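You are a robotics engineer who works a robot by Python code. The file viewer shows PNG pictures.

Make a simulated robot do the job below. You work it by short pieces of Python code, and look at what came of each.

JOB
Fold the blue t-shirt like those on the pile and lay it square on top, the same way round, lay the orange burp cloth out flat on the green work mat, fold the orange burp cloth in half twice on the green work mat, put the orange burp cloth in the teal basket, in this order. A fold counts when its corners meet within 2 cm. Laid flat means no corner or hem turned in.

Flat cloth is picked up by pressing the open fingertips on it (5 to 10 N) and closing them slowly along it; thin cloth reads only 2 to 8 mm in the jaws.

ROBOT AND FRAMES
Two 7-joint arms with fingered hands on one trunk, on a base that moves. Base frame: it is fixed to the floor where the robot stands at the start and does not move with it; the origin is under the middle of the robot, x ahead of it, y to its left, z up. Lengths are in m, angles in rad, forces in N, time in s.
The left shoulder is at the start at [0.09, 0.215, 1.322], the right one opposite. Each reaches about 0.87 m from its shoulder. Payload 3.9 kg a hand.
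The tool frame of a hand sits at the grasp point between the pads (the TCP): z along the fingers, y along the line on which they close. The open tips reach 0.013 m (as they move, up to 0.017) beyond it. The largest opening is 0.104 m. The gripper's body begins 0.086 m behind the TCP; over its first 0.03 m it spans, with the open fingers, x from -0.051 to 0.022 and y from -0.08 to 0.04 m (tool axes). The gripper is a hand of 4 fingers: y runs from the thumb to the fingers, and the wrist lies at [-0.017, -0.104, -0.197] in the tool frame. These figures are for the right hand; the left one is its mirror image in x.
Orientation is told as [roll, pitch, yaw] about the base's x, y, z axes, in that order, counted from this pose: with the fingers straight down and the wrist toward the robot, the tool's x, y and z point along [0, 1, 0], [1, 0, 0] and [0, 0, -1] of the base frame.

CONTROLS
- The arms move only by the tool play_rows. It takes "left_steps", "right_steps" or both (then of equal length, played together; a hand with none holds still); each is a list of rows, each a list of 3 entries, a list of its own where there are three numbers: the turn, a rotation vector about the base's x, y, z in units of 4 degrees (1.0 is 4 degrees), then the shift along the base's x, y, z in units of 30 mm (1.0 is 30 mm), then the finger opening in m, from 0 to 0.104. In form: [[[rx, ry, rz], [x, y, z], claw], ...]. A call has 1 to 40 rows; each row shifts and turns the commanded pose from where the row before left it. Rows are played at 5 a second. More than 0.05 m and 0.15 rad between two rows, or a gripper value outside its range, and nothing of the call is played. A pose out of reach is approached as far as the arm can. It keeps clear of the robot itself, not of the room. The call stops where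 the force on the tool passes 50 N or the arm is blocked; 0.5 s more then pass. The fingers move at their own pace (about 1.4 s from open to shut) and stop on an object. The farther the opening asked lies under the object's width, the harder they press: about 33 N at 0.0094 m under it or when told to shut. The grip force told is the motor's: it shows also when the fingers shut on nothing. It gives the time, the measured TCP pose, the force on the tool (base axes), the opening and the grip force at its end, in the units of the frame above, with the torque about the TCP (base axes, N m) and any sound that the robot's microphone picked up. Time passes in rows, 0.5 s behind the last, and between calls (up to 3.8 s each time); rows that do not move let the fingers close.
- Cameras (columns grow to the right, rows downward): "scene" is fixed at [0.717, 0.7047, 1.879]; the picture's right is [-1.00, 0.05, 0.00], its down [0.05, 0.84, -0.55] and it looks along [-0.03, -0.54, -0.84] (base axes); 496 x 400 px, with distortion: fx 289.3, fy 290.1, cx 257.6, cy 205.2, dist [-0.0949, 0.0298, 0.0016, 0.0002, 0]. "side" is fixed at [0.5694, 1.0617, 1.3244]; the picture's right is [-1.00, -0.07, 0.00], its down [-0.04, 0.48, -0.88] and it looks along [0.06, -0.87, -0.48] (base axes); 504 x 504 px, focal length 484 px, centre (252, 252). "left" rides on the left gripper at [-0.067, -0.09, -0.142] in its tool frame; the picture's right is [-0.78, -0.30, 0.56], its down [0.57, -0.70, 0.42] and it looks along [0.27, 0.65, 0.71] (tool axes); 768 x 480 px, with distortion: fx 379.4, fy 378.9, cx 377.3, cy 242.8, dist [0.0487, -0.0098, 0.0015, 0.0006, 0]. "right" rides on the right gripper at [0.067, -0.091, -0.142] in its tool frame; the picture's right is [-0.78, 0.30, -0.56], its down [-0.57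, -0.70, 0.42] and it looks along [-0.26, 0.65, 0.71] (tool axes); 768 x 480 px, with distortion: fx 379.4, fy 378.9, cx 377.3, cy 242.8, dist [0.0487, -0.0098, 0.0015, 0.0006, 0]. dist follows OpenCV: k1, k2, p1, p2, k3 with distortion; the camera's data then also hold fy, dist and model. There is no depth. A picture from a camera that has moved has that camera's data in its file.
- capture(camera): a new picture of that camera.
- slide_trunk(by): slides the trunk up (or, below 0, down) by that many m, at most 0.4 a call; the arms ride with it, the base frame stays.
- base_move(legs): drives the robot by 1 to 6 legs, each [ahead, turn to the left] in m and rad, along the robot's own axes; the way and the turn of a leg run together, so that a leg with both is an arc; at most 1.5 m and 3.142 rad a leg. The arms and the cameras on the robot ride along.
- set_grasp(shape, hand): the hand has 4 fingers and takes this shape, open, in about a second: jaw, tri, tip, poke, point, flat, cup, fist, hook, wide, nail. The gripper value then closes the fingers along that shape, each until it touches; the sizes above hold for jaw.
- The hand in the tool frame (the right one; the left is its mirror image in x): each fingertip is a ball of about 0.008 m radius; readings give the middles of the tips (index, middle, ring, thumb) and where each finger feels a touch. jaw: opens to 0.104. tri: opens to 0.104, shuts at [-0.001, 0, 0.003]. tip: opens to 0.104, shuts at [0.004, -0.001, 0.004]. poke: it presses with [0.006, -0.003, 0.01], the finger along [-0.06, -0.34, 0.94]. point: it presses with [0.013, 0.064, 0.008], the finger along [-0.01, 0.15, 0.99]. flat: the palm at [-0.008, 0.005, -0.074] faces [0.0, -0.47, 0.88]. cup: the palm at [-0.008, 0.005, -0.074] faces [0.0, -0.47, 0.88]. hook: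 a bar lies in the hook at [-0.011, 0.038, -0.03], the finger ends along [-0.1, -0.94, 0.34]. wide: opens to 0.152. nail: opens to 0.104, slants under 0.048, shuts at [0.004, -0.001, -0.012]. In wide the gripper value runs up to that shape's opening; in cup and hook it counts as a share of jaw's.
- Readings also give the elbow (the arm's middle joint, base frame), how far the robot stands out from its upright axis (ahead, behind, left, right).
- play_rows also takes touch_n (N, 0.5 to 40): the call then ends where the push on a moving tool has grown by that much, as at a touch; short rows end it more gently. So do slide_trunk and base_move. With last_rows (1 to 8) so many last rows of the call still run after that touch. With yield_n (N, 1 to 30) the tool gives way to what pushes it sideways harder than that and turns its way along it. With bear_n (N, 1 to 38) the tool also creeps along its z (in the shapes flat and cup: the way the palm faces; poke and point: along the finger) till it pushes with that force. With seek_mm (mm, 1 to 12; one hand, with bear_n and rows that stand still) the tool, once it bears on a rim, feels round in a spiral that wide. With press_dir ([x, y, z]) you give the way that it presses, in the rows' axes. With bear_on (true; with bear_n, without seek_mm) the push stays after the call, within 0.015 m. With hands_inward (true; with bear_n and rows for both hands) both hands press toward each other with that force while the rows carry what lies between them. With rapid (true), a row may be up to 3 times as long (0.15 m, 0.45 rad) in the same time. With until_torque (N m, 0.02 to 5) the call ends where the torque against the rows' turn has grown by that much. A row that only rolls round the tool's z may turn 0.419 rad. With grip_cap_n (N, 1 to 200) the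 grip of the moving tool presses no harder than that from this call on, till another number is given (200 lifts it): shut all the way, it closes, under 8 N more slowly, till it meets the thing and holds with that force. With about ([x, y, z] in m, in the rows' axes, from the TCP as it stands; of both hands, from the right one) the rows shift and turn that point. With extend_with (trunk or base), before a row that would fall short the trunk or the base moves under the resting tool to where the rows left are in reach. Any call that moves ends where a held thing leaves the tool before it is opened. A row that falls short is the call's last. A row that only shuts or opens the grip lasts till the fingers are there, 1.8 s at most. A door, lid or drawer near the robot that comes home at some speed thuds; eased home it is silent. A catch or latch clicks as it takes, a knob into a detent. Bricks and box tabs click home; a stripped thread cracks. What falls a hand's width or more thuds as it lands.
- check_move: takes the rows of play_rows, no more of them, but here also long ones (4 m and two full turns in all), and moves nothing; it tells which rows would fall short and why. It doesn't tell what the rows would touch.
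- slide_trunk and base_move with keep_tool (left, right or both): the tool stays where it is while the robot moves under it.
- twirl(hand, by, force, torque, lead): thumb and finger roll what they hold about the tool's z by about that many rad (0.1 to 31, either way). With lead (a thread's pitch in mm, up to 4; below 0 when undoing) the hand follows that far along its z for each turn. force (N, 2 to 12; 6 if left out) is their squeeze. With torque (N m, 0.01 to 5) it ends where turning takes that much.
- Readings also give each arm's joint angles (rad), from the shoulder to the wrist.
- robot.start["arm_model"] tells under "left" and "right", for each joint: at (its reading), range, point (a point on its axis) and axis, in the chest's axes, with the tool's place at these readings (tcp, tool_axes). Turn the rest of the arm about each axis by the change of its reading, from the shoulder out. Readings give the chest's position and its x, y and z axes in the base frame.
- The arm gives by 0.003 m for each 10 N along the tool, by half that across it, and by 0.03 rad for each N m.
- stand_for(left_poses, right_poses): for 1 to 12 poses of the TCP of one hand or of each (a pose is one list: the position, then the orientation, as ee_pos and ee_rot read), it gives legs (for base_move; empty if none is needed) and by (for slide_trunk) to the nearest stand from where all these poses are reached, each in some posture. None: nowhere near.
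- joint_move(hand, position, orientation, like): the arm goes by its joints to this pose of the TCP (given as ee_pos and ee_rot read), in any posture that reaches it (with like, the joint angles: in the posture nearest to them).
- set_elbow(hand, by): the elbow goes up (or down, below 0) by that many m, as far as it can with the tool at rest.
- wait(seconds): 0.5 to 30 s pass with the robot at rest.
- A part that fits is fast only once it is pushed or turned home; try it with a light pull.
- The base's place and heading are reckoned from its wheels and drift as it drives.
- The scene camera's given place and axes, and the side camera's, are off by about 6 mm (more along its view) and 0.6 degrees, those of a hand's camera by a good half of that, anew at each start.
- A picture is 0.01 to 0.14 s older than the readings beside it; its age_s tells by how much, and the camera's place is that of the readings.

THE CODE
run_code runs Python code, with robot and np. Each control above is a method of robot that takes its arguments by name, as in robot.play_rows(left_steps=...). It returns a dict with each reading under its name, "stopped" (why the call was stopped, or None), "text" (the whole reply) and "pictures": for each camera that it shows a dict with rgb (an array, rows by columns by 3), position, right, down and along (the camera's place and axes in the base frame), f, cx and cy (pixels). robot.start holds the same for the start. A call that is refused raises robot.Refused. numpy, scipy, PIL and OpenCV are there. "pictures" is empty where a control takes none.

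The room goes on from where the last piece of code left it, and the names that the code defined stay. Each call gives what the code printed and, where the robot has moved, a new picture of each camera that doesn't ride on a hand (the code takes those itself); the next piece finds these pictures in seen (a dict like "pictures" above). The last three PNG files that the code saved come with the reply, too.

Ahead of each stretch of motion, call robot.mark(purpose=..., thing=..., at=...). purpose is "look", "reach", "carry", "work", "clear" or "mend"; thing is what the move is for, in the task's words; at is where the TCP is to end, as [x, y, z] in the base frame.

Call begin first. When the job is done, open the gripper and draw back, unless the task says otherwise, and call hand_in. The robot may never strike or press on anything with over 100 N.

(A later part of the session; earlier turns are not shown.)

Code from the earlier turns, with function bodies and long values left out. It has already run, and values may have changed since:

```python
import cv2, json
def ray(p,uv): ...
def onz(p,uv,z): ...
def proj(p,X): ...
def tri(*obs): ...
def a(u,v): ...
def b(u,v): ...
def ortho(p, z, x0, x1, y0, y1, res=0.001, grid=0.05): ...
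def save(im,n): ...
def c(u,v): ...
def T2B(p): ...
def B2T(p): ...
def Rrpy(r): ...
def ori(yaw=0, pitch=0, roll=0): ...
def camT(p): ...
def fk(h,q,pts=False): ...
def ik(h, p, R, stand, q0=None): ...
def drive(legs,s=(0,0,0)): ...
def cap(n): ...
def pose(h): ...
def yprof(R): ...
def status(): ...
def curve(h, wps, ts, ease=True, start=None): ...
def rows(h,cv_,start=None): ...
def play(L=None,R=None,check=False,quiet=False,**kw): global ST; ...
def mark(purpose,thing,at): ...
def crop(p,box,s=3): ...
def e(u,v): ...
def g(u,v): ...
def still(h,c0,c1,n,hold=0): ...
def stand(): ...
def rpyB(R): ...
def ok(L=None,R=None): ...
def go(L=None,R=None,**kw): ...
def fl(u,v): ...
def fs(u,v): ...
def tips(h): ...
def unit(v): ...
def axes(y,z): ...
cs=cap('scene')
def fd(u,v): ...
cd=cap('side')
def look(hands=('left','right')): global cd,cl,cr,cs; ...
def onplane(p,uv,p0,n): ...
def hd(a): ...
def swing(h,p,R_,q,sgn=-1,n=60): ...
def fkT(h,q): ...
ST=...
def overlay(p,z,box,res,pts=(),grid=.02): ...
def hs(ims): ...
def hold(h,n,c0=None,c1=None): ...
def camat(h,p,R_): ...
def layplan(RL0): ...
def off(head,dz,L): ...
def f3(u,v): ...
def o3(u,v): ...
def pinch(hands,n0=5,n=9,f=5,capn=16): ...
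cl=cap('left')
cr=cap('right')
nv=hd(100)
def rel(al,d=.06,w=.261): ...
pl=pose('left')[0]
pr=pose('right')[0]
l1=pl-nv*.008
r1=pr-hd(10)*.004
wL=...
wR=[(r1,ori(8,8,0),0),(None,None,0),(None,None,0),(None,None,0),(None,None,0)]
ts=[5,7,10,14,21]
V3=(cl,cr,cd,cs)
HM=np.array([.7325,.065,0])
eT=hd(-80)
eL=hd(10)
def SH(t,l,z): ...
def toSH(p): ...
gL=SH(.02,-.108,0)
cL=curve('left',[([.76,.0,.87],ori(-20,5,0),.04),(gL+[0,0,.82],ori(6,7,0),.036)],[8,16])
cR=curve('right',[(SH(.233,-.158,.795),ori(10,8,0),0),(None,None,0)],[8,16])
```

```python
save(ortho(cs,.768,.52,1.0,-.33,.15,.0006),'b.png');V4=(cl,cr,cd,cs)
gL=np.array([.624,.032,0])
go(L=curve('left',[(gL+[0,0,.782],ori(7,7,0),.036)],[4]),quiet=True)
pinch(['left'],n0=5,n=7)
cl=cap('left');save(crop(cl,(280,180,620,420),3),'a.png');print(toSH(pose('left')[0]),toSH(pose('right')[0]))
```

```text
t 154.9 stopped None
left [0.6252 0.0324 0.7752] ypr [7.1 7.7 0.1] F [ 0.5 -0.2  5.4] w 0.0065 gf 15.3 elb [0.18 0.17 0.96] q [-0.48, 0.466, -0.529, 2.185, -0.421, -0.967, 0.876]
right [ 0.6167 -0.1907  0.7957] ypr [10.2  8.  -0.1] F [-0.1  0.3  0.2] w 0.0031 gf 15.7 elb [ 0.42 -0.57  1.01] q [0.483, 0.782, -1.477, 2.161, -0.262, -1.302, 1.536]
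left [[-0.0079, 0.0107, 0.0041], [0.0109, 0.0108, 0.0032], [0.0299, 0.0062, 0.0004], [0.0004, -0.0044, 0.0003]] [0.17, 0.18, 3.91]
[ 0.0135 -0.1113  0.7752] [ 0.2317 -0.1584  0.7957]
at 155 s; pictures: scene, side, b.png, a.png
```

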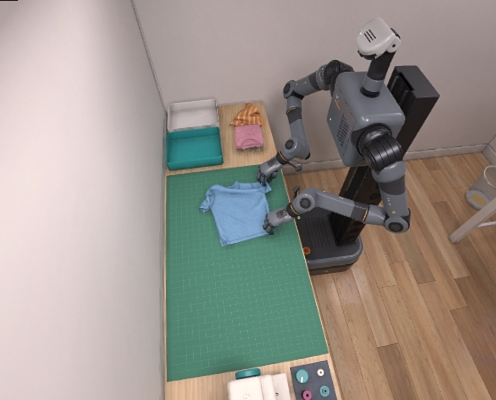

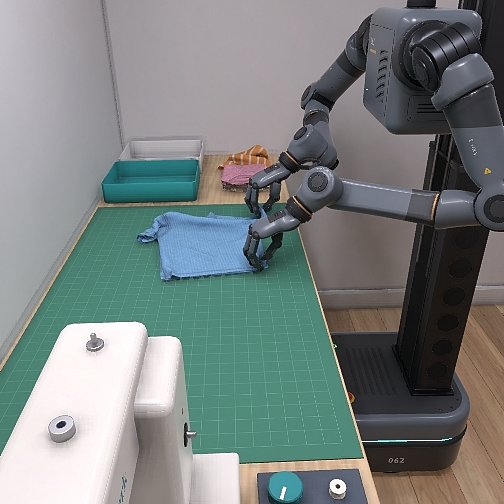

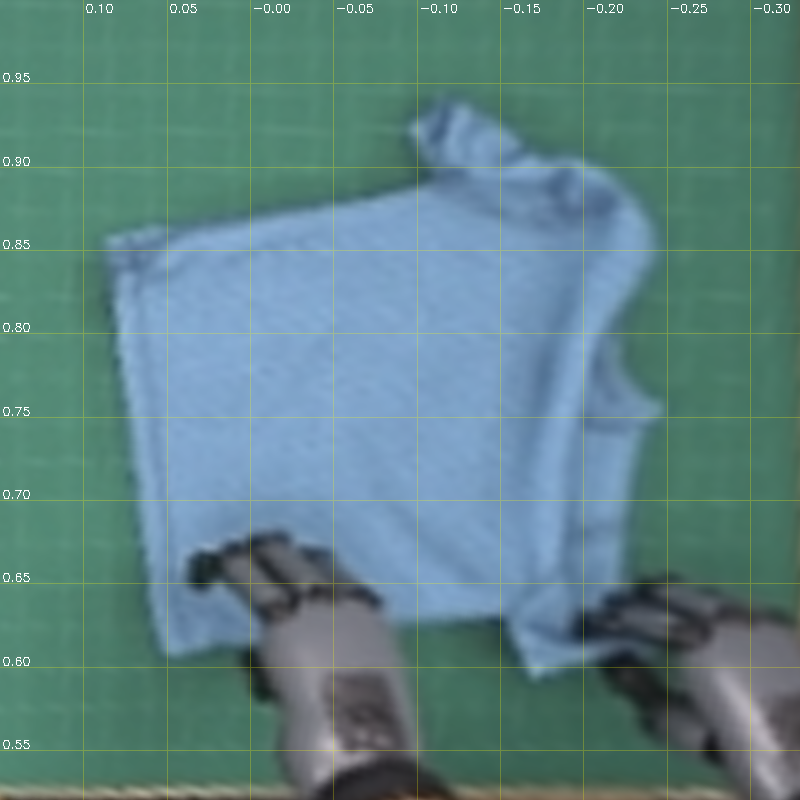

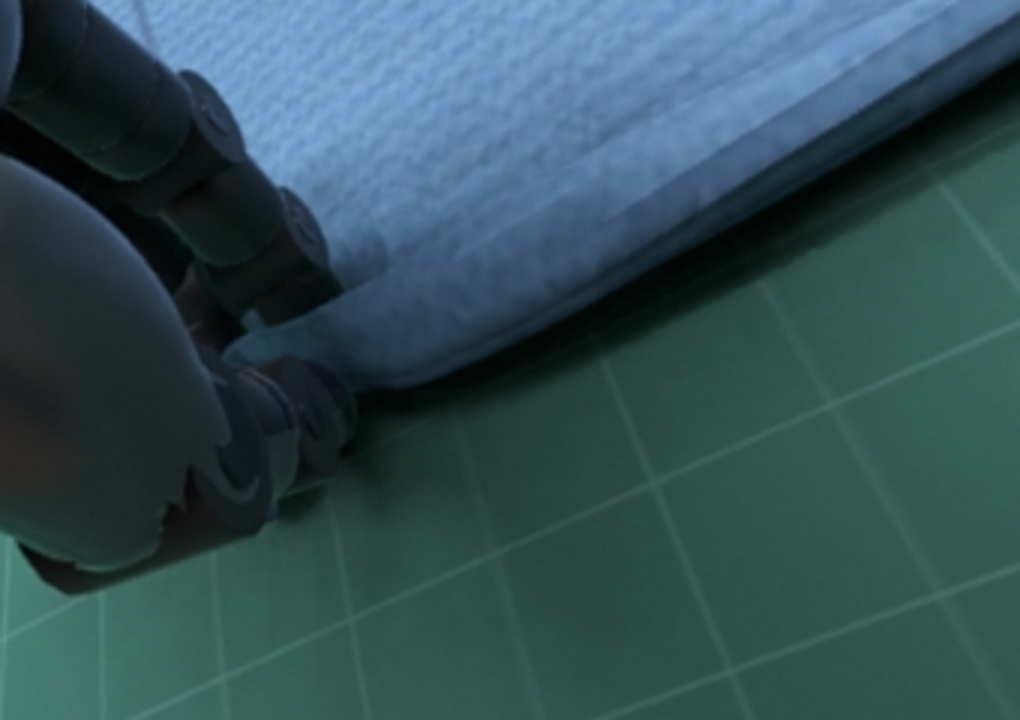

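```python
wR=[(SH(.238,-.135,.832),ori(15,4,0),0),(SH(.24,-.08,.853),ori(22,-4,0),0),(SH(.238,-.028,.83),ori(30,-12,0),0),(SH(.236,-.004,.798),ori(35,-16,0),0)]
wL=[(SH(.012,-.103,.796),ori(7,2,0),0),(SH(.011,-.082,.807),ori(7,-6,0),0),(SH(.011,-.06,.801),ori(7,-14,0),0),(SH(.011,-.05,.789),ori(7,-20,0),0)]
mark('work','blue t-shirt',wR[-1][0])
go(curve('left',wL,[4,8,12,16]),curve('right',wR,[4,8,12,16]))
look();save(np.vstack([cl['rgb'],cr['rgb']]),'a.png')
def orthoS(p,z=.77,res=.0006,t0=-.05,t1=.38,l0=-.19,l1=.21,pts=()):
    # shirt axes: up = +lat, right = +t
    ts_=np.arange(t0,t1,res);ls=np.arange(l1,l0,-res);T_,L_=np.meshgrid(ts_,ls)
    Pt=HM+T_.reshape(-1,1)*eT+L_.reshape(-1,1)*eL+[0,0,z]
    uv=proj(p,Pt).astype(np.float32);c_=Pt-p['position'];dep=c_@p['along']
    uv[(dep<.02)|(np.hypot(c_@p['right'],c_@p['down'])>1.5*dep)]=-100
    im=np.ascontiguousarray(cv2.remap(p['rgb'],uv[:,0].reshape(T_.shape),uv[:,1].reshape(T_.shape),cv2.INTER_CUBIC));ov=im.copy()
    for l in(-.075,0,.075): cv2.line(ov,(0,int((l1-l)/res)),(im.shape[1],int((l1-l)/res)),(255,0,0),1)
    for t in np.arange(np.ceil(t0/.05)*.05,t1,.05):
        x=int((t-t0)/res);cv2.line(ov,(x,0),(x,im.shape[0]),(255,255,0),1);cv2.putText(ov,'%.2f'%t,(x+2,12),0,.4,(255,255,255),1)
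    for l in np.arange(np.ceil(l0/.05)*.05,l1,.05):
        y=int((l1-l)/res);cv2.line(ov,(0,y),(25,y),(255,255,0),1);cv2.putText(ov,'%.2f'%l,(2,y-2),0,.4,(255,255,255),1)
    for q_ in pts:
        s=toSH(q_);cv2.circle(ov,(int((s[0]-t0)/res),int((l1-s[1])/res)),int(.008/res),(255,0,0),2)
    return cv2.addWeighted(im,.55,ov,.45,0)
save(hs([orthoS(cs),orthoS(cd)]),'b.png');save(crop(cd,(130,190,290,290),8),'c.png')
```

```text
t 158.6 stopped None
left [0.6863 0.0457 0.786 ] ypr [  7.2 -20.3  -0.5] F [ 0.2 -0.  -0.1] w 0.006 gf 15.9 elb [0.33 0.17 0.94] q [0.01, 0.436, -0.368, 1.991, 0.251, -1.576, 0.635]
right [ 0.7697 -0.1688  0.797 ] ypr [ 34.8 -15.9   0.1] F [-0.8  0.6  0.8] w 0.0031 gf 15.6 elb [ 0.54 -0.49  1.08] q [0.972, 0.581, -1.314, 1.611, 0.869, -1.072, 0.681]
at 160 s; pictures: scene, side, a.png, b.png, c.png
```

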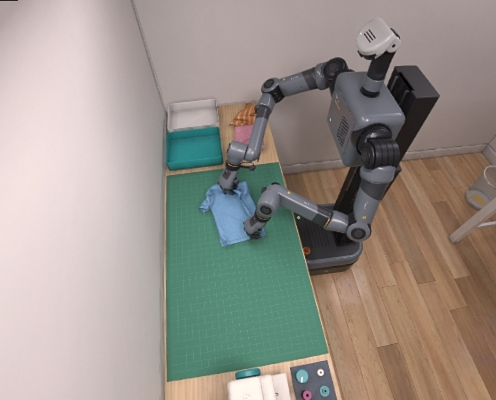

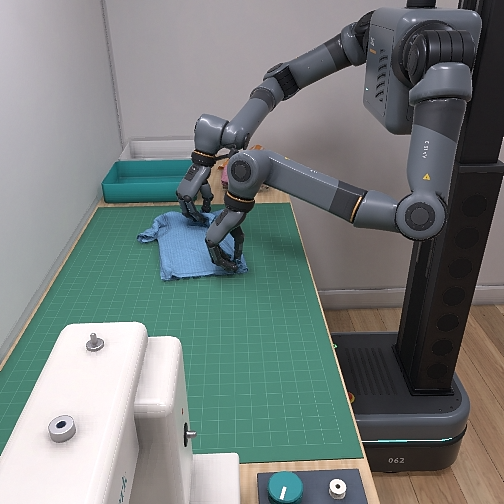

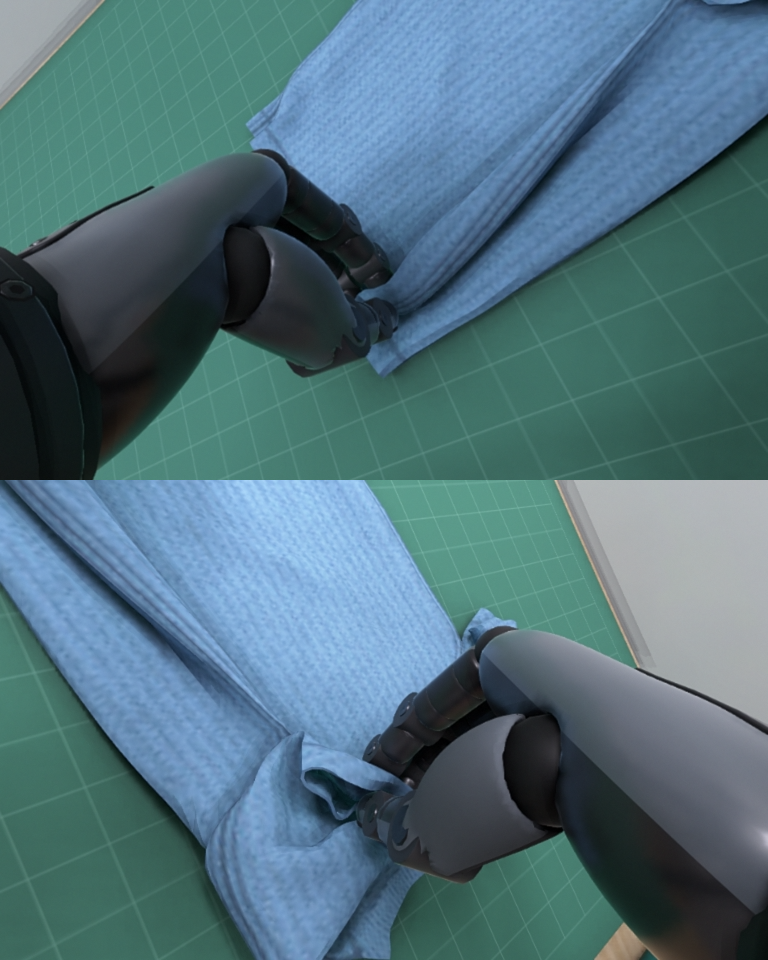

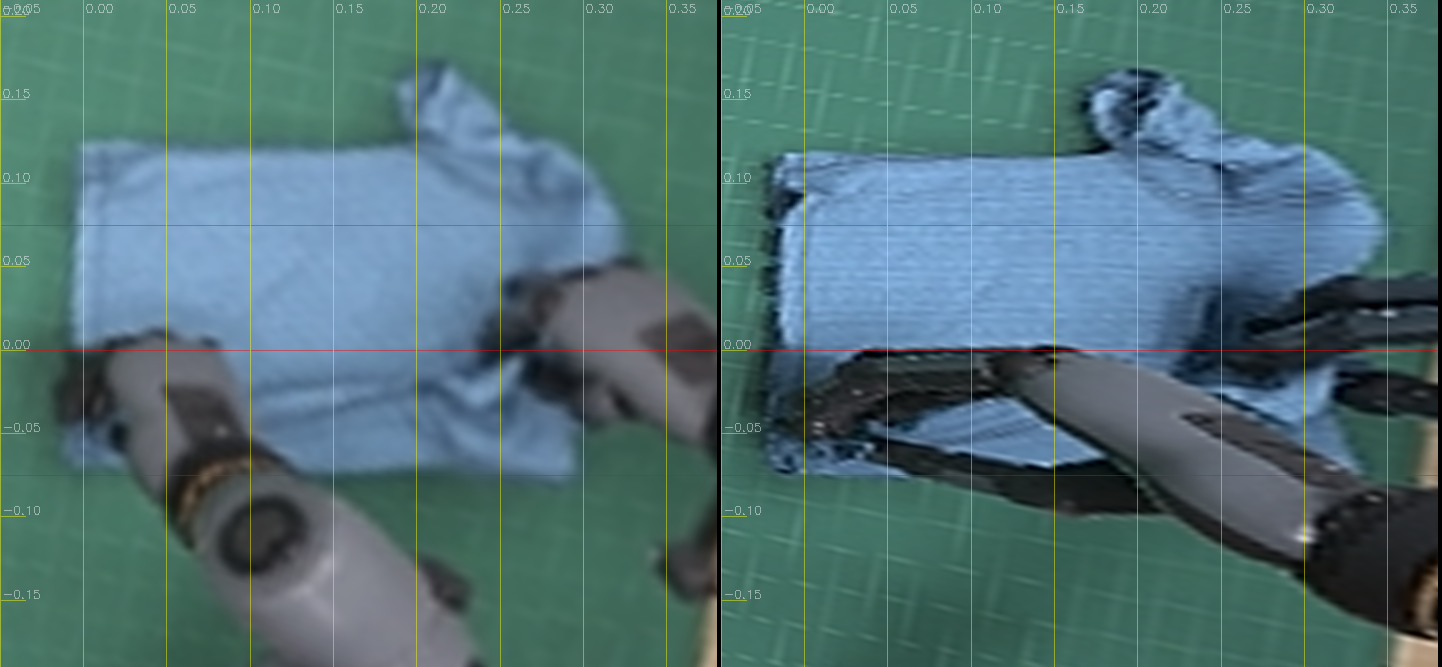

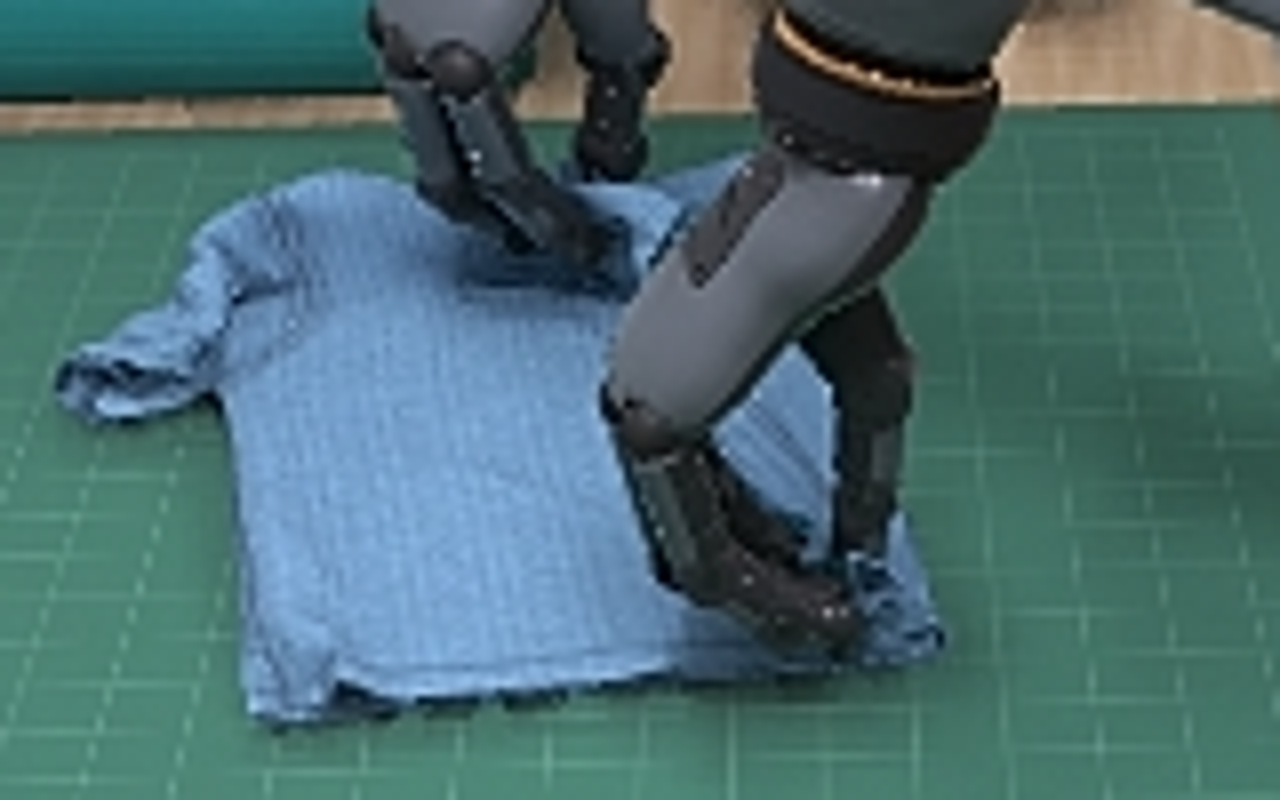

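```python
pr=pose('right')[0];pl=pose('left')[0]
wR=[(pr+hd(35)*.003,ori(35,-8,0),.012),(pr+hd(35)*.014+[0,0,.001],ori(35,3,0),.034),(pr+hd(35)*.04+[0,0,.003],ori(35,6,0),.036),(pr+hd(35)*.06+[0,0,.05],ori(38,5,0),.04),([.895,-.145,.87],ori(45,3,0),.045)]
wL=[(pl+eL*.003,ori(7,-10,0),.012),(pl+eL*.012+[0,0,.002],ori(7,3,0),.028),(pl+eL*.034+[0,0,.003],ori(7,6,0),.03),(pl+eL*.055+[0,0,.05],ori(7,4,0),.034),([.82,.065,.86],ori(8,-3,0),.036)]
ts=[2,5,8,12,19]
mark('clear','blue t-shirt',wR[-1][0])
go(curve('left',wL,ts),curve('right',wR,ts))
look();save(np.vstack([cl['rgb'],cr['rgb']]),'a.png')
save(hs([orthoS(cs),orthoS(cd)]),'b.png');save(crop(cd,(130,190,290,290),8),'c.png')
```

```text
t 163.7 stopped None
left [0.8186 0.064  0.8601] ypr [ 8.  -3.   0.5] F [-0.3  0.8  0.4] w 0.0361 gf 0.1 elb [0.41 0.16 0.96] q [0.267, 0.456, -0.325, 1.822, 0.183, -1.412, 0.627]
right [ 0.8964 -0.1451  0.871 ] ypr [45.   2.9 -0.1] F [-0.3 -0.3  0.7] w 0.044 gf 0.1 elb [ 0.57 -0.47  1.12] q [1.131, 0.545, -1.271, 1.342, 1.07, -0.71, 0.309]
at 164 s; pictures: scene, side, a.png, b.png, c.png
```

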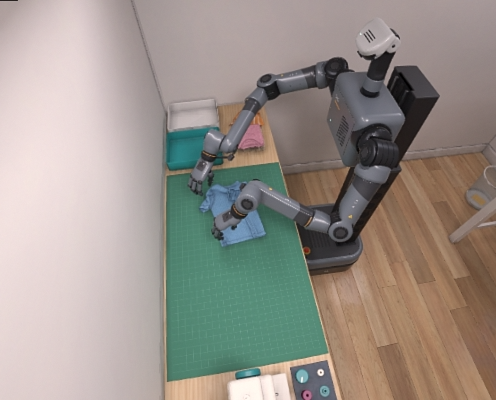

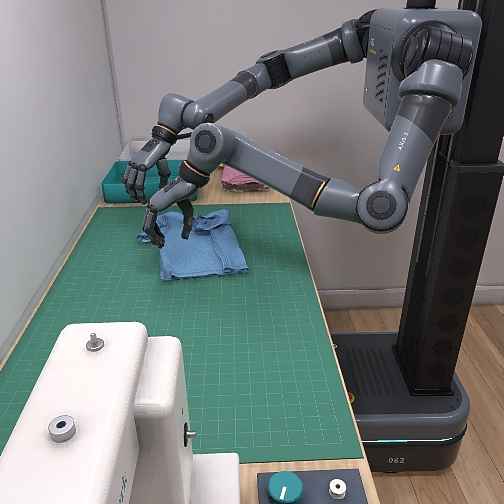

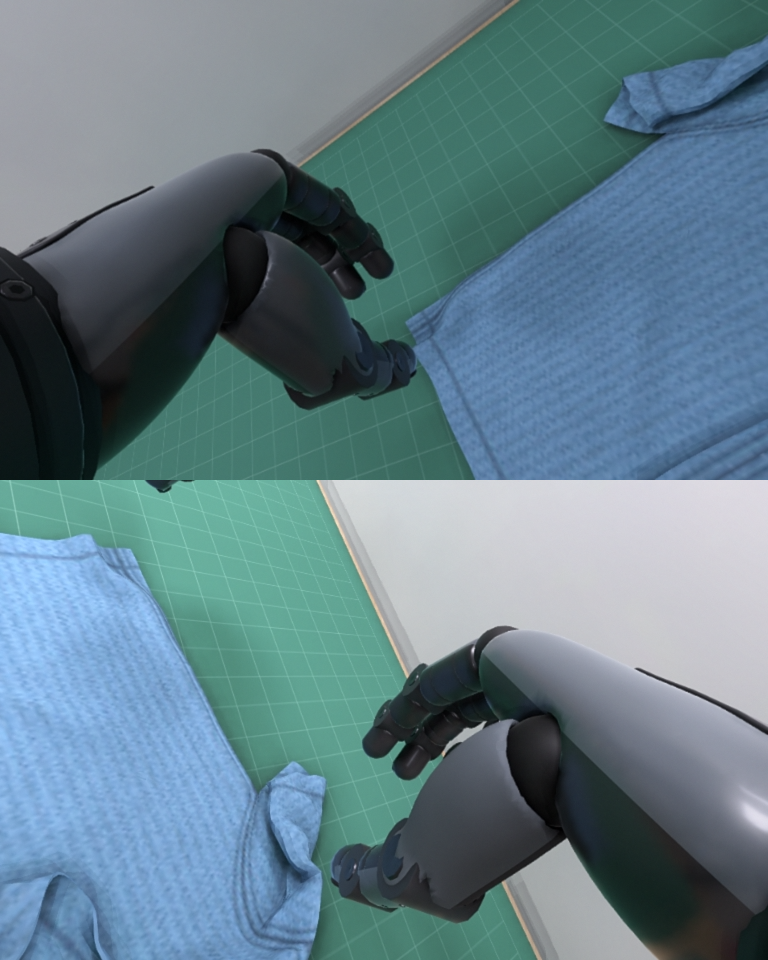

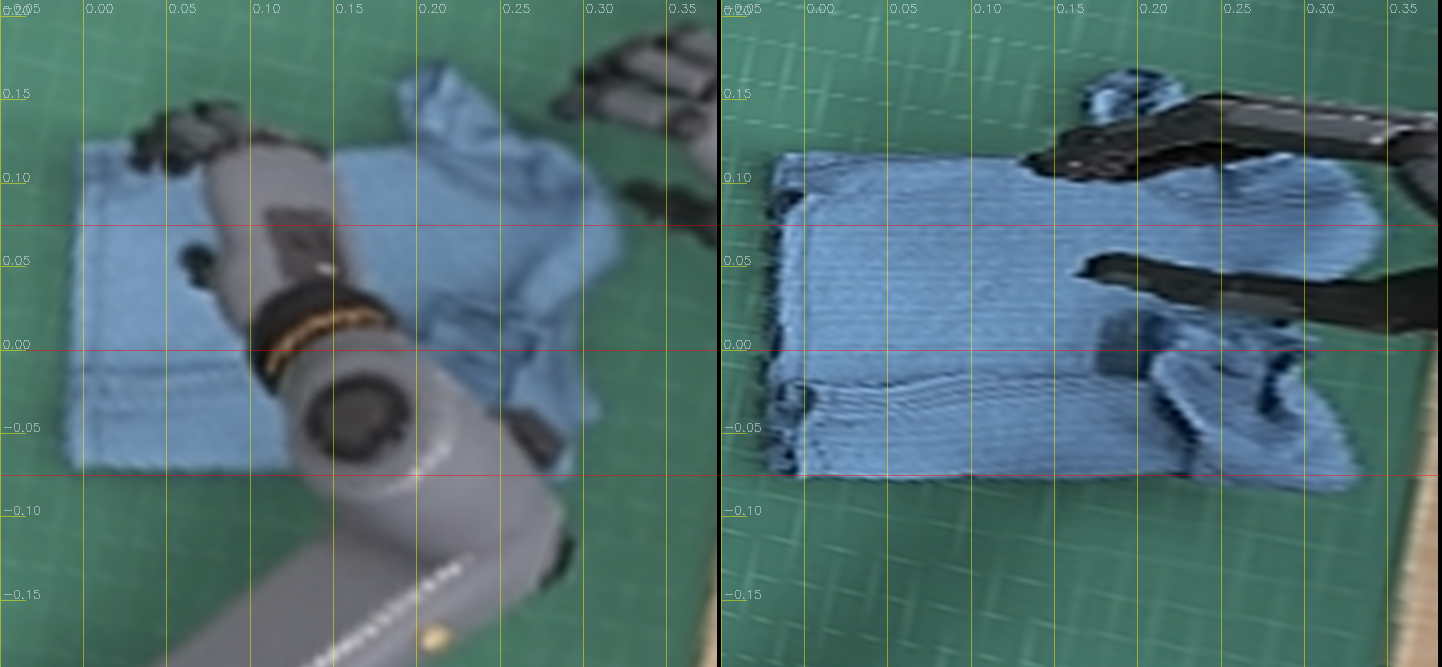

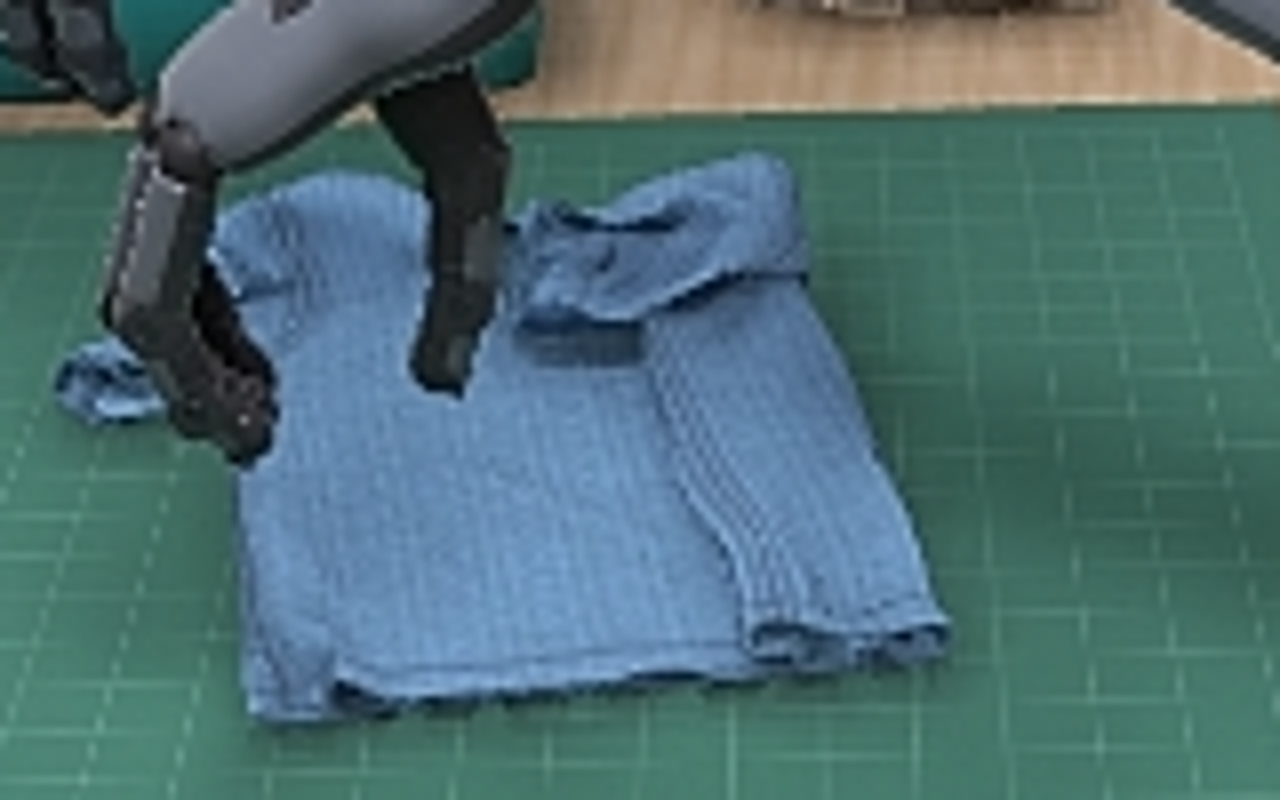

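```python
V5=(cl,cr,cd,cs)
save(hs([crop(cr,(215,265,345,480),4.5),crop(cl,(590,30,768,160),4.5)]),'a.png')
cl3=V3[0]
def h4(u,v): return (440+u/4-.5,160+v/4-.5)
print('cuff low',tri((cl,(604,121)),(cl3,h4(138,708)),(cr,(294,282))))
print('cuff top',tri((cl,(623,77)),(cl3,h4(78,580)),(cr,(325,298))))
print('hemB',tri((cl,(405,321)),(cr,(131,68))))
save(hs([overlay(cr,.775,(.82,1.0,-.23,-.05),.0003),overlay(cl,.768,(.76,.94,-.04,.14),.0003)]),'b.png')
```

```text
cuff low (array([ 0.9251, -0.0873,  0.7627]), [array([ 6.3, -3.2]), array([0.4, 6.1]), array([2.9, 0.1])])
cuff top (array([ 0.9393, -0.1076,  0.7746]), [array([ 6.7, -3.5]), array([0.8, 6. ]), array([ 3.6, -0.1])])
hemB (array([0.8472, 0.0888, 0.7763]), [array([2.7, 3.4]), array([ 4.2, -1.3])])
at 164 s; pictures: a.png, b.png
```

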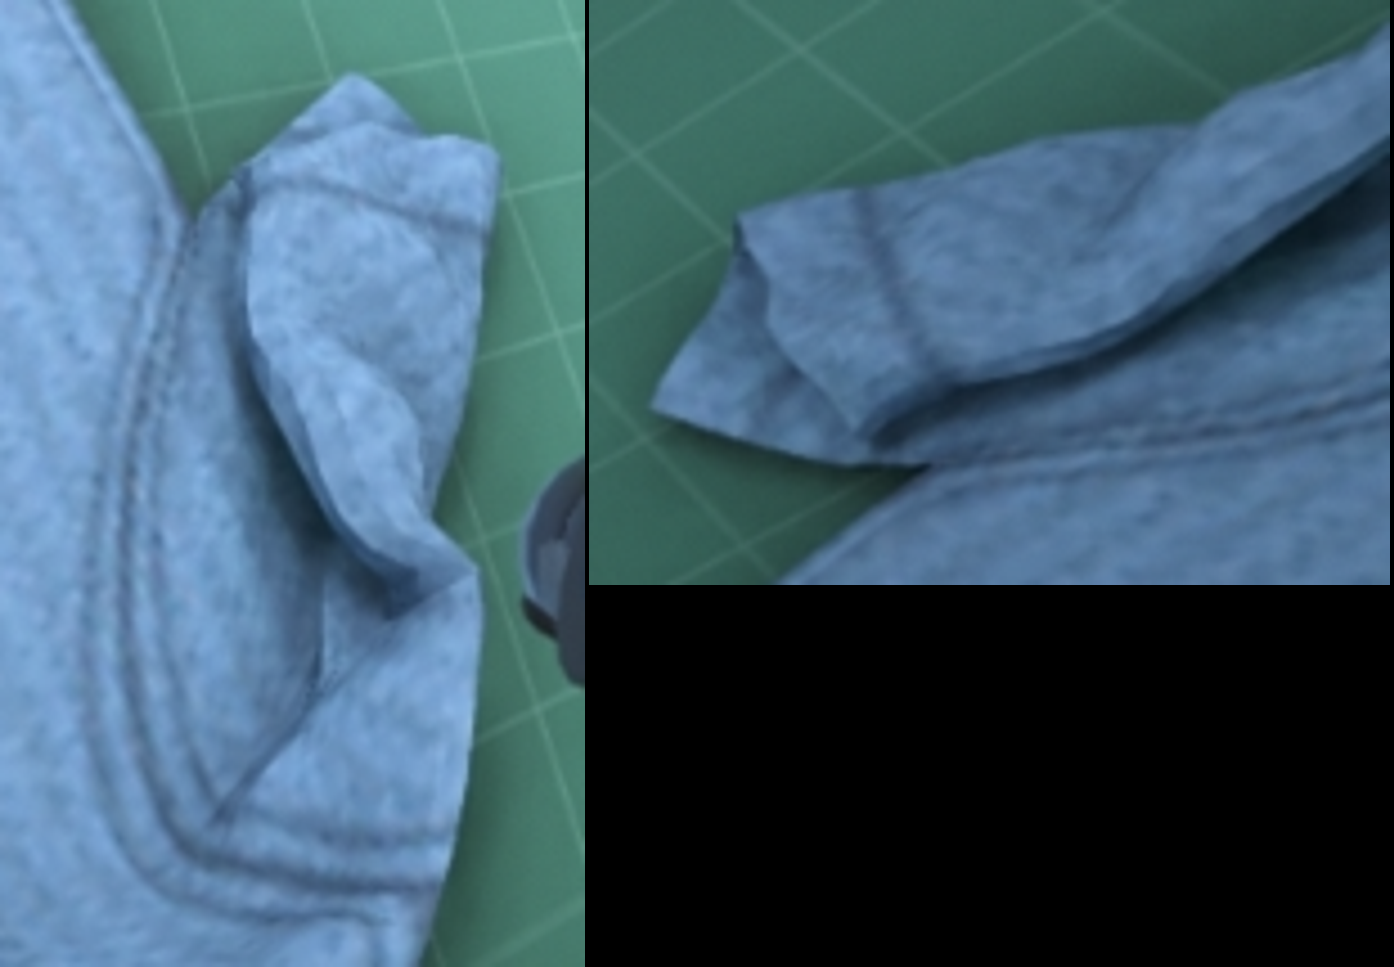

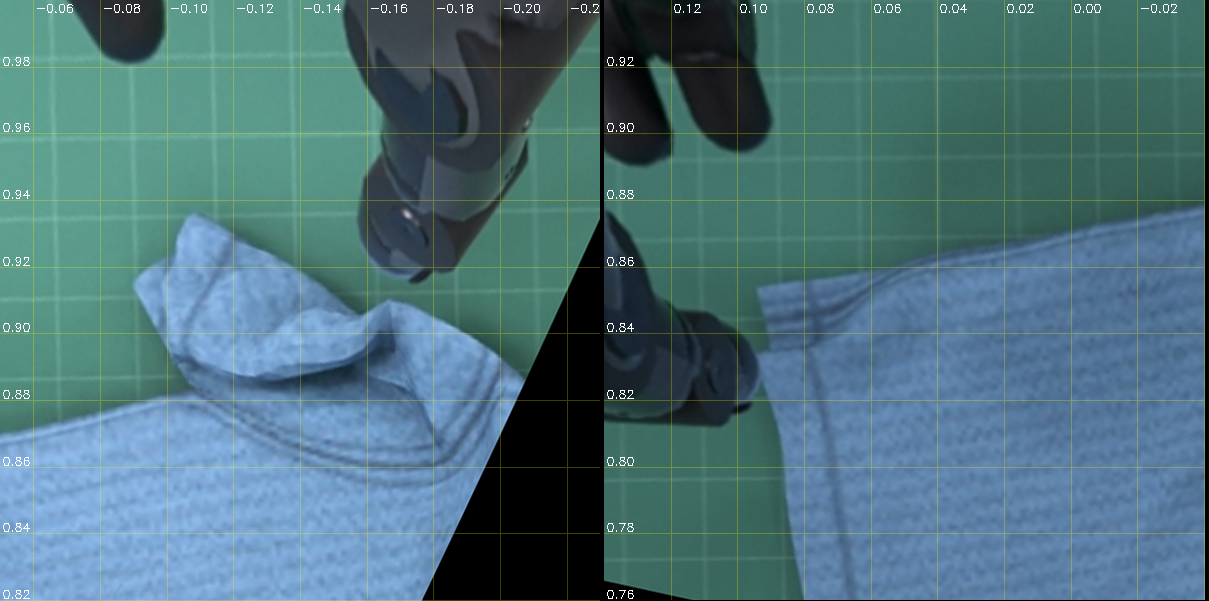

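```python
def a45(u,v): return (215+u/4.5-.5,265+v/4.5-.5)
def b45(u,v): return (590+(u-589)/4.5-.5,30+v/4.5-.5)
print('top corner',tri((cr,a45(248,170)),(cl,b45(860,440)),(cl3,h4(268,655))))
print('hemline',tri((cr,a45(255,185)),(cl,b45(945,380)),(cl3,h4(285,612))))
print('knee',tri((cr,a45(478,570)),(cl3,h4(290,320))))
print('bend',tri((cr,a45(252,340)),(cl3,h4(335,540))))
gL=np.array([.841,.072,0])
mark('reach','blue t-shirt',[.897,-.122,.785])
go(curve('left',[(gL+[0,0,.81],ori(5,-7,0),.036)],[9]),curve('right',[([.888,-.124,.825],ori(8,25,0),.028)],[9]))
cl=cap('left');cr=cap('right')
save(hs([crop(cr,(240,180,480,460),3),overlay(cl,.768,(.76,.94,-.04,.14),.0003,tips('left'))]),'a.png')
save(overlay(cr,.783,(.82,1.0,-.23,-.05),.0003,tips('right')),'b.png');print(tips('right'))
```

```text
top corner (array([ 0.899 , -0.1013,  0.7698]), [array([ 4.1, -0. ]), array([ 9.2, -4.3]), array([0.9, 7.8])])
hemline (array([ 0.8929, -0.1072,  0.7822]), [array([4.1, 0.1]), array([ 9.2, -4.6]), array([1. , 7.5])])
knee (array([ 0.9029, -0.1671,  0.7919]), [array([ 3.5, -0.7]), array([2.6, 1.2])])
bend (array([ 0.8873, -0.1278,  0.7806]), [array([ 4.5, -0.9]), array([3.7, 1.6])])
t 165.9 stopped None
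left [0.8405 0.0728 0.8085] ypr [ 4.8 -7.  -0.3] F [-0.3 -0.4 -0.1] w 0.0361 gf 0.0 elb [0.43 0.16 0.97] q [0.333, 0.445, -0.335, 1.599, 0.278, -1.295, 0.538]
right [ 0.8867 -0.1237  0.8256] ypr [ 8.  25.   0.5] F [ 0.7 -0.3  0.5] w 0.0276 gf 0.0 elb [ 0.49 -0.43  1.  ] q [0.691, 0.29, -1.117, 1.278, -0.339, -0.853, 1.422]
[[ 0.9065 -0.1115  0.8311]
 [ 0.9101 -0.1312  0.8309]
 [ 0.9107 -0.1513  0.8349]
 [ 0.8676 -0.1265  0.8137]]
at 166 s; pictures: scene, side, a.png, b.png
```

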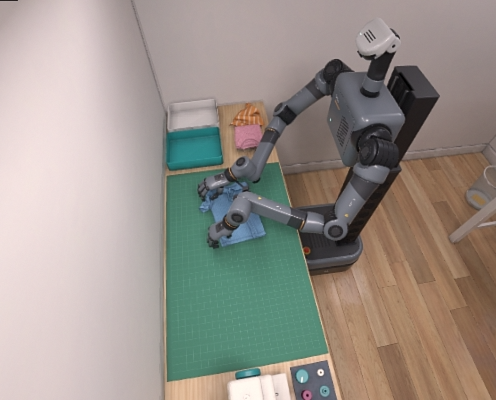

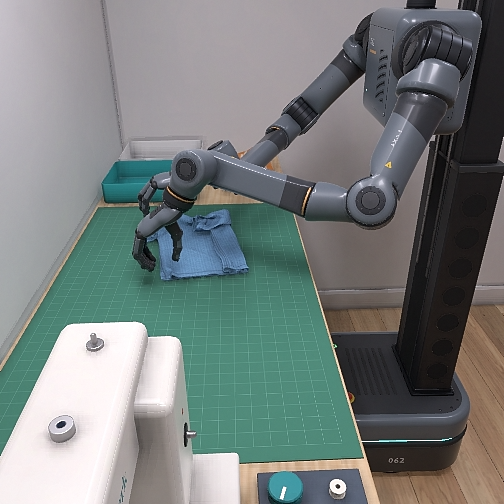

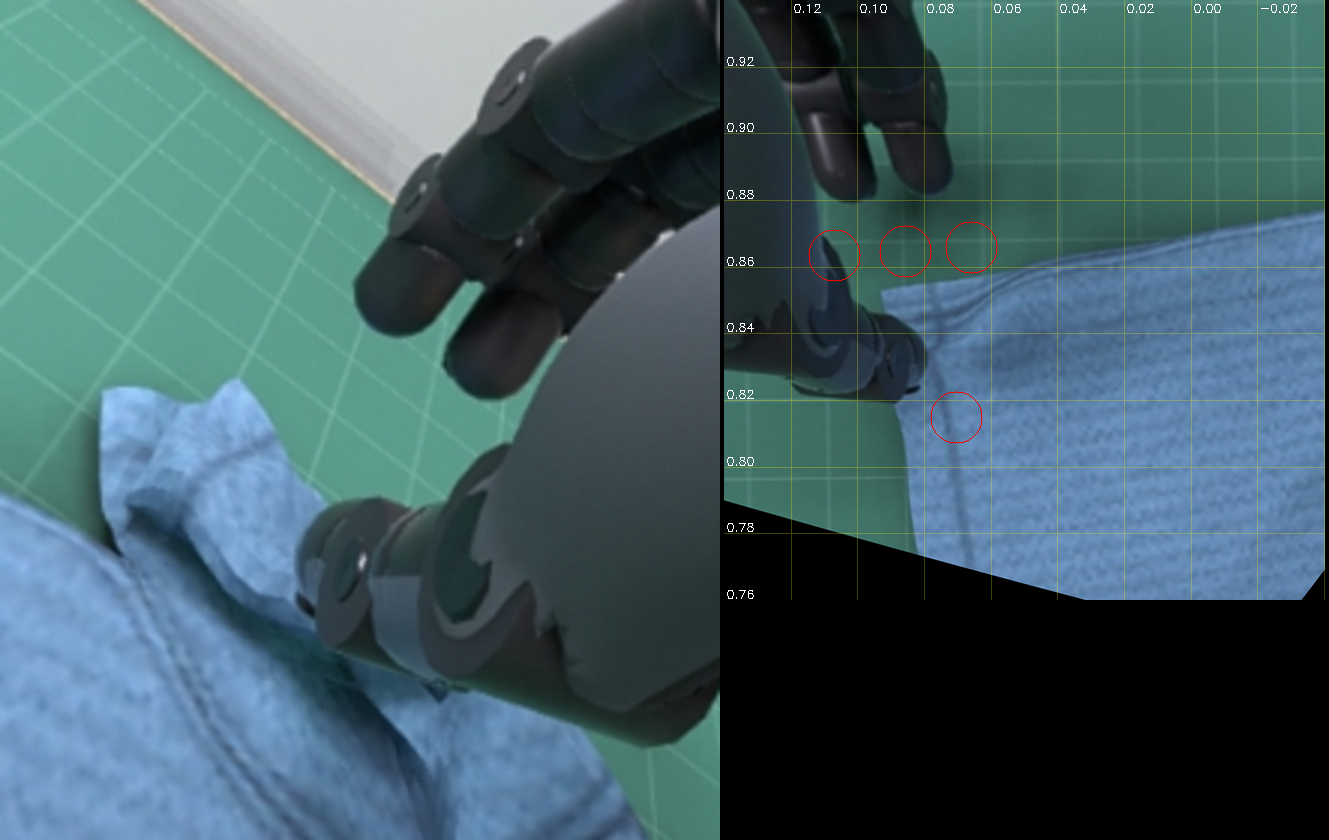

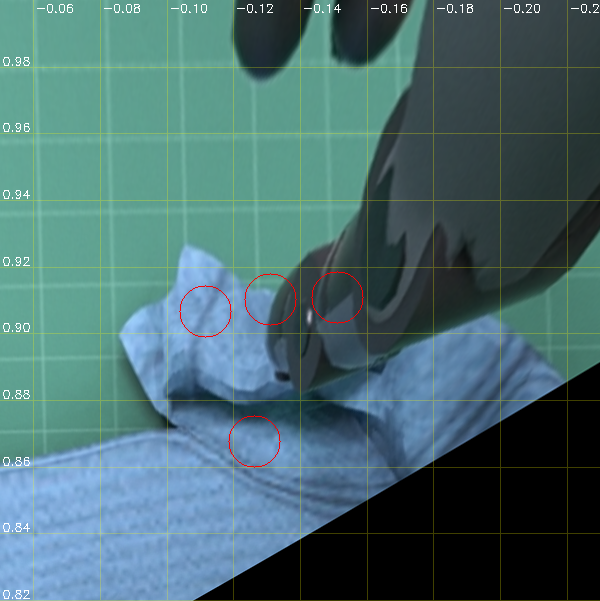

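```python
gL=np.array([.843,.07,0])
wR=[([.889,-.124,.7885],None,.028),([.899,-.122,.787],None,.024),([.899,-.122,.7835],None,0),(None,None,0)]
wL=[(gL+[0,0,.79],ori(7,-7,0),.036),(gL+[0,0,.783],None,None),(None,None,None),(None,None,None)]
go(curve('left',wL,[5,8,14,16]),curve('right',wR,[5,8,14,16]),grip_cap_n=16)
print(ST['right_fingertips'])
p,R_=pose('left');y_=R_[:,1]*[1,1,0]
cL=hold('left',5)+[(p-y_*.007*k/7,R_,.036*(1-k/7)) for k in range(1,8)]+[(p-y_*.007,R_,0)]*2
play(L=cL,bear_n=5,grip_cap_n=16);print(ST['left_fingertips'])
cl=cap('left');cr=cap('right')
save(hs([crop(cl,(280,180,560,420),2.6),crop(cr,(240,180,480,460),2.6)]),'a.png');print(toSH(pose('left')[0]),toSH(pose('right')[0]))
```

```text
t 169.9 stopped None
left [0.844  0.0702 0.7839] ypr [ 7.  -7.   0.2] F [-0.   0.6 -0.2] w 0.0361 gf 0.1 elb [0.42 0.15 0.96] q [0.332, 0.415, -0.361, 1.522, 0.223, -1.236, 0.583]
right [ 0.9002 -0.1215  0.7834] ypr [ 8.1 24.9  0.3] F [ 0.3 -0.6  0.3] w 0.0072 gf 16.5 elb [ 0.49 -0.41  1.  ] q [0.707, 0.213, -1.147, 1.052, -0.431, -0.73, 1.545]
[[0.007, 0.0088, 0.0023], [-0.011, 0.0091, 0.002], [-0.0302, 0.0056, 0.0003], [0.0008, -0.0049, 0.0]]
t 173.1 stopped None
left [0.8371 0.0692 0.7743] ypr [ 6.8 -6.6  0.1] F [ 2.5 -0.2  5.8] w 0.0064 gf 16.3 elb [0.42 0.15 0.96] q [0.3, 0.412, -0.367, 1.534, 0.206, -1.211, 0.59]
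right [ 0.8999 -0.1219  0.7835] ypr [ 8.1 24.9  0.3] F [-0.8  0.3  1. ] w 0.0071 gf 16.2 elb [ 0.49 -0.41  1.  ] q [0.707, 0.213, -1.147, 1.052, -0.431, -0.73, 1.546]
[[-0.0066, 0.0078, 0.0023], [0.0115, 0.0077, 0.002], [0.0303, 0.006, 0.0018], [0.0003, -0.0001, -0.0014]]
[0.0141 0.1038 0.7743] [0.2131 0.1324 0.7835]
at 173 s; pictures: scene, side, a.png
```

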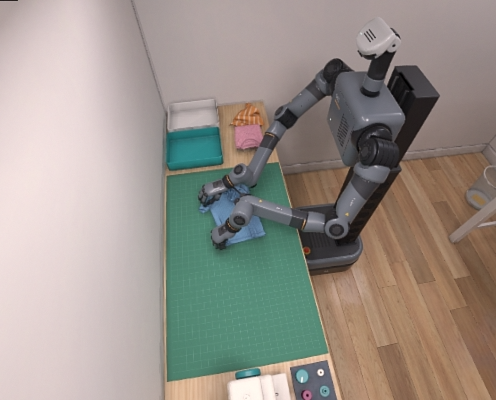

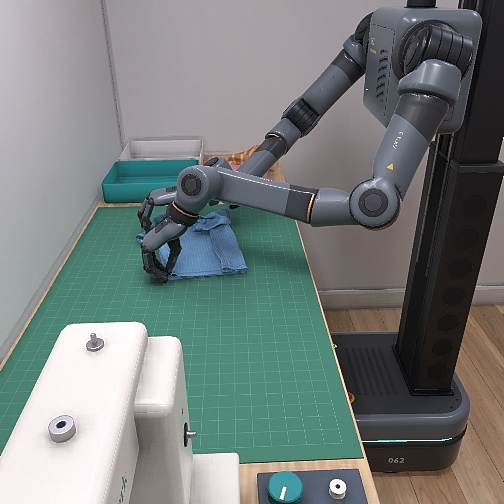

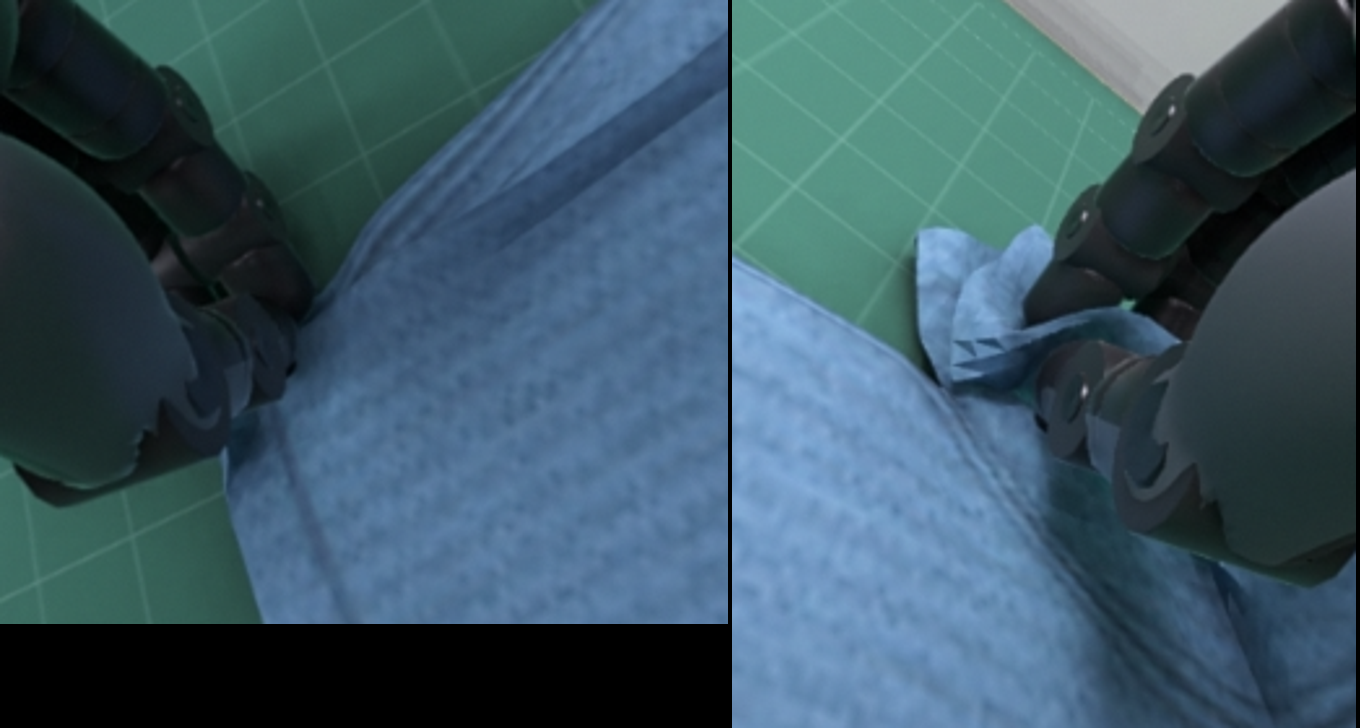

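```python
wR=[(SH(.228,.14,.805),ori(14,24,0),0),(SH(.245,.125,.828),ori(25,20,0),0)]
wL=[(SH(.013,.104,.787),ori(7,-5,0),0),(SH(.012,.098,.798),ori(7,0,0),0)]
mark('work','blue t-shirt',SH(.258,.012,.8))
go(curve('left',wL,[3,6]),curve('right',wR,[3,6]))
print(ST['left_fingertips'],ST['right_fingertips'])
cl=cap('left');cr=cap('right')
save(hs([crop(cl,(280,120,620,460),2.2),crop(cr,(180,140,480,480),2.2)]),'a.png')
```

```text
t 174.8 stopped stopped in row 6 (left hand): the held thing left the tool; the commanded pose is now the measured one
left [0.8335 0.0717 0.7906] ypr [ 7.4 -3.4 -0.3] F [-0.5  0.7 -0.5] w 0.0 gf 8.4 elb [0.4  0.15 0.95] q [0.258, 0.421, -0.356, 1.618, 0.164, -1.206, 0.613]
right [ 0.907  -0.1449  0.817 ] ypr [19.2 22.5 -0.4] F [-0.6 -0.4  0.3] w 0.0071 gf 16.1 elb [ 0.51 -0.46  1.02] q [0.763, 0.408, -1.171, 1.258, -0.148, -0.618, 1.295]
[[-0.0078, 0.0076, 0.0041], [0.0113, 0.0041, 0.0049], [0.0298, 0.0026, 0.0], [-0.0003, -0.0045, 0.0028]] [[0.0073, 0.0079, 0.0033], [-0.011, 0.0091, 0.002], [-0.0302, 0.0056, 0.0003], [0.0008, -0.0049, 0.0]]
at 175 s; pictures: scene, side, a.png
```

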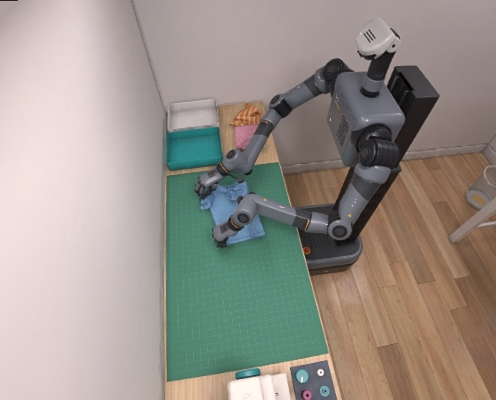

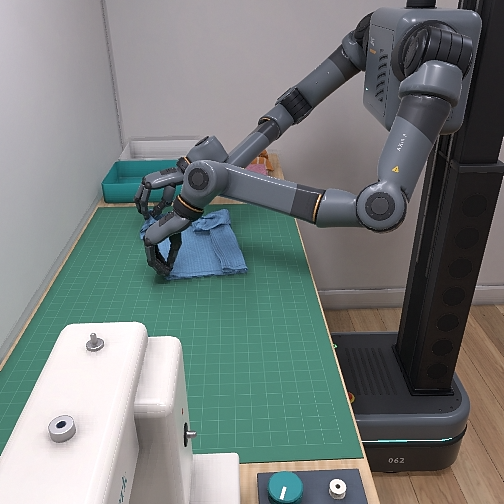

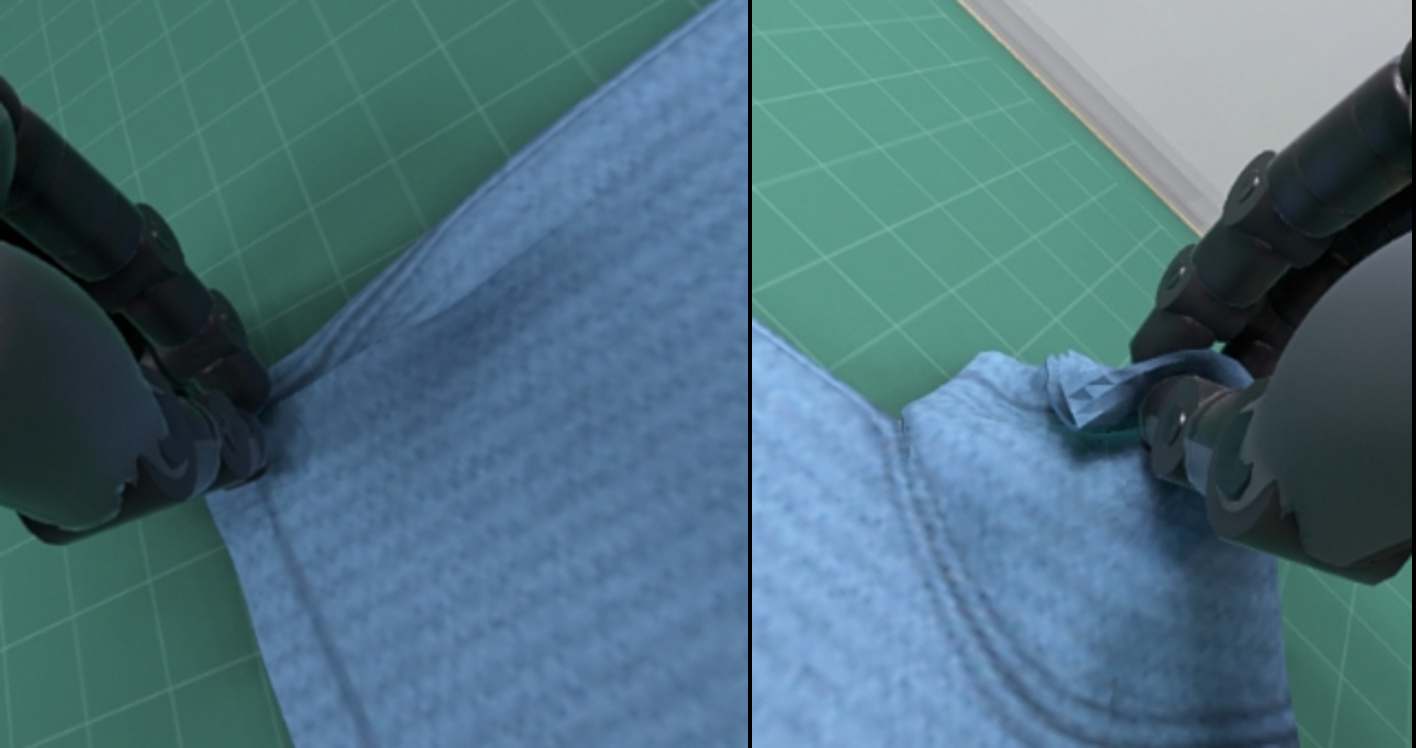

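```python
mark('mend','blue t-shirt',[.835,.068,.775])
go(L=curve('left',[([.834,.069,.797],ori(8,1,0),.042)],[4]),quiet=True)
cl=cap('left')
save(hs([crop(cl,(280,180,560,460),2.4),overlay(cl,.769,(.76,.94,-.04,.14),.0003,tips('left'))]),'a.png')
```

```text
at 177 s; pictures: scene, side, a.png
```

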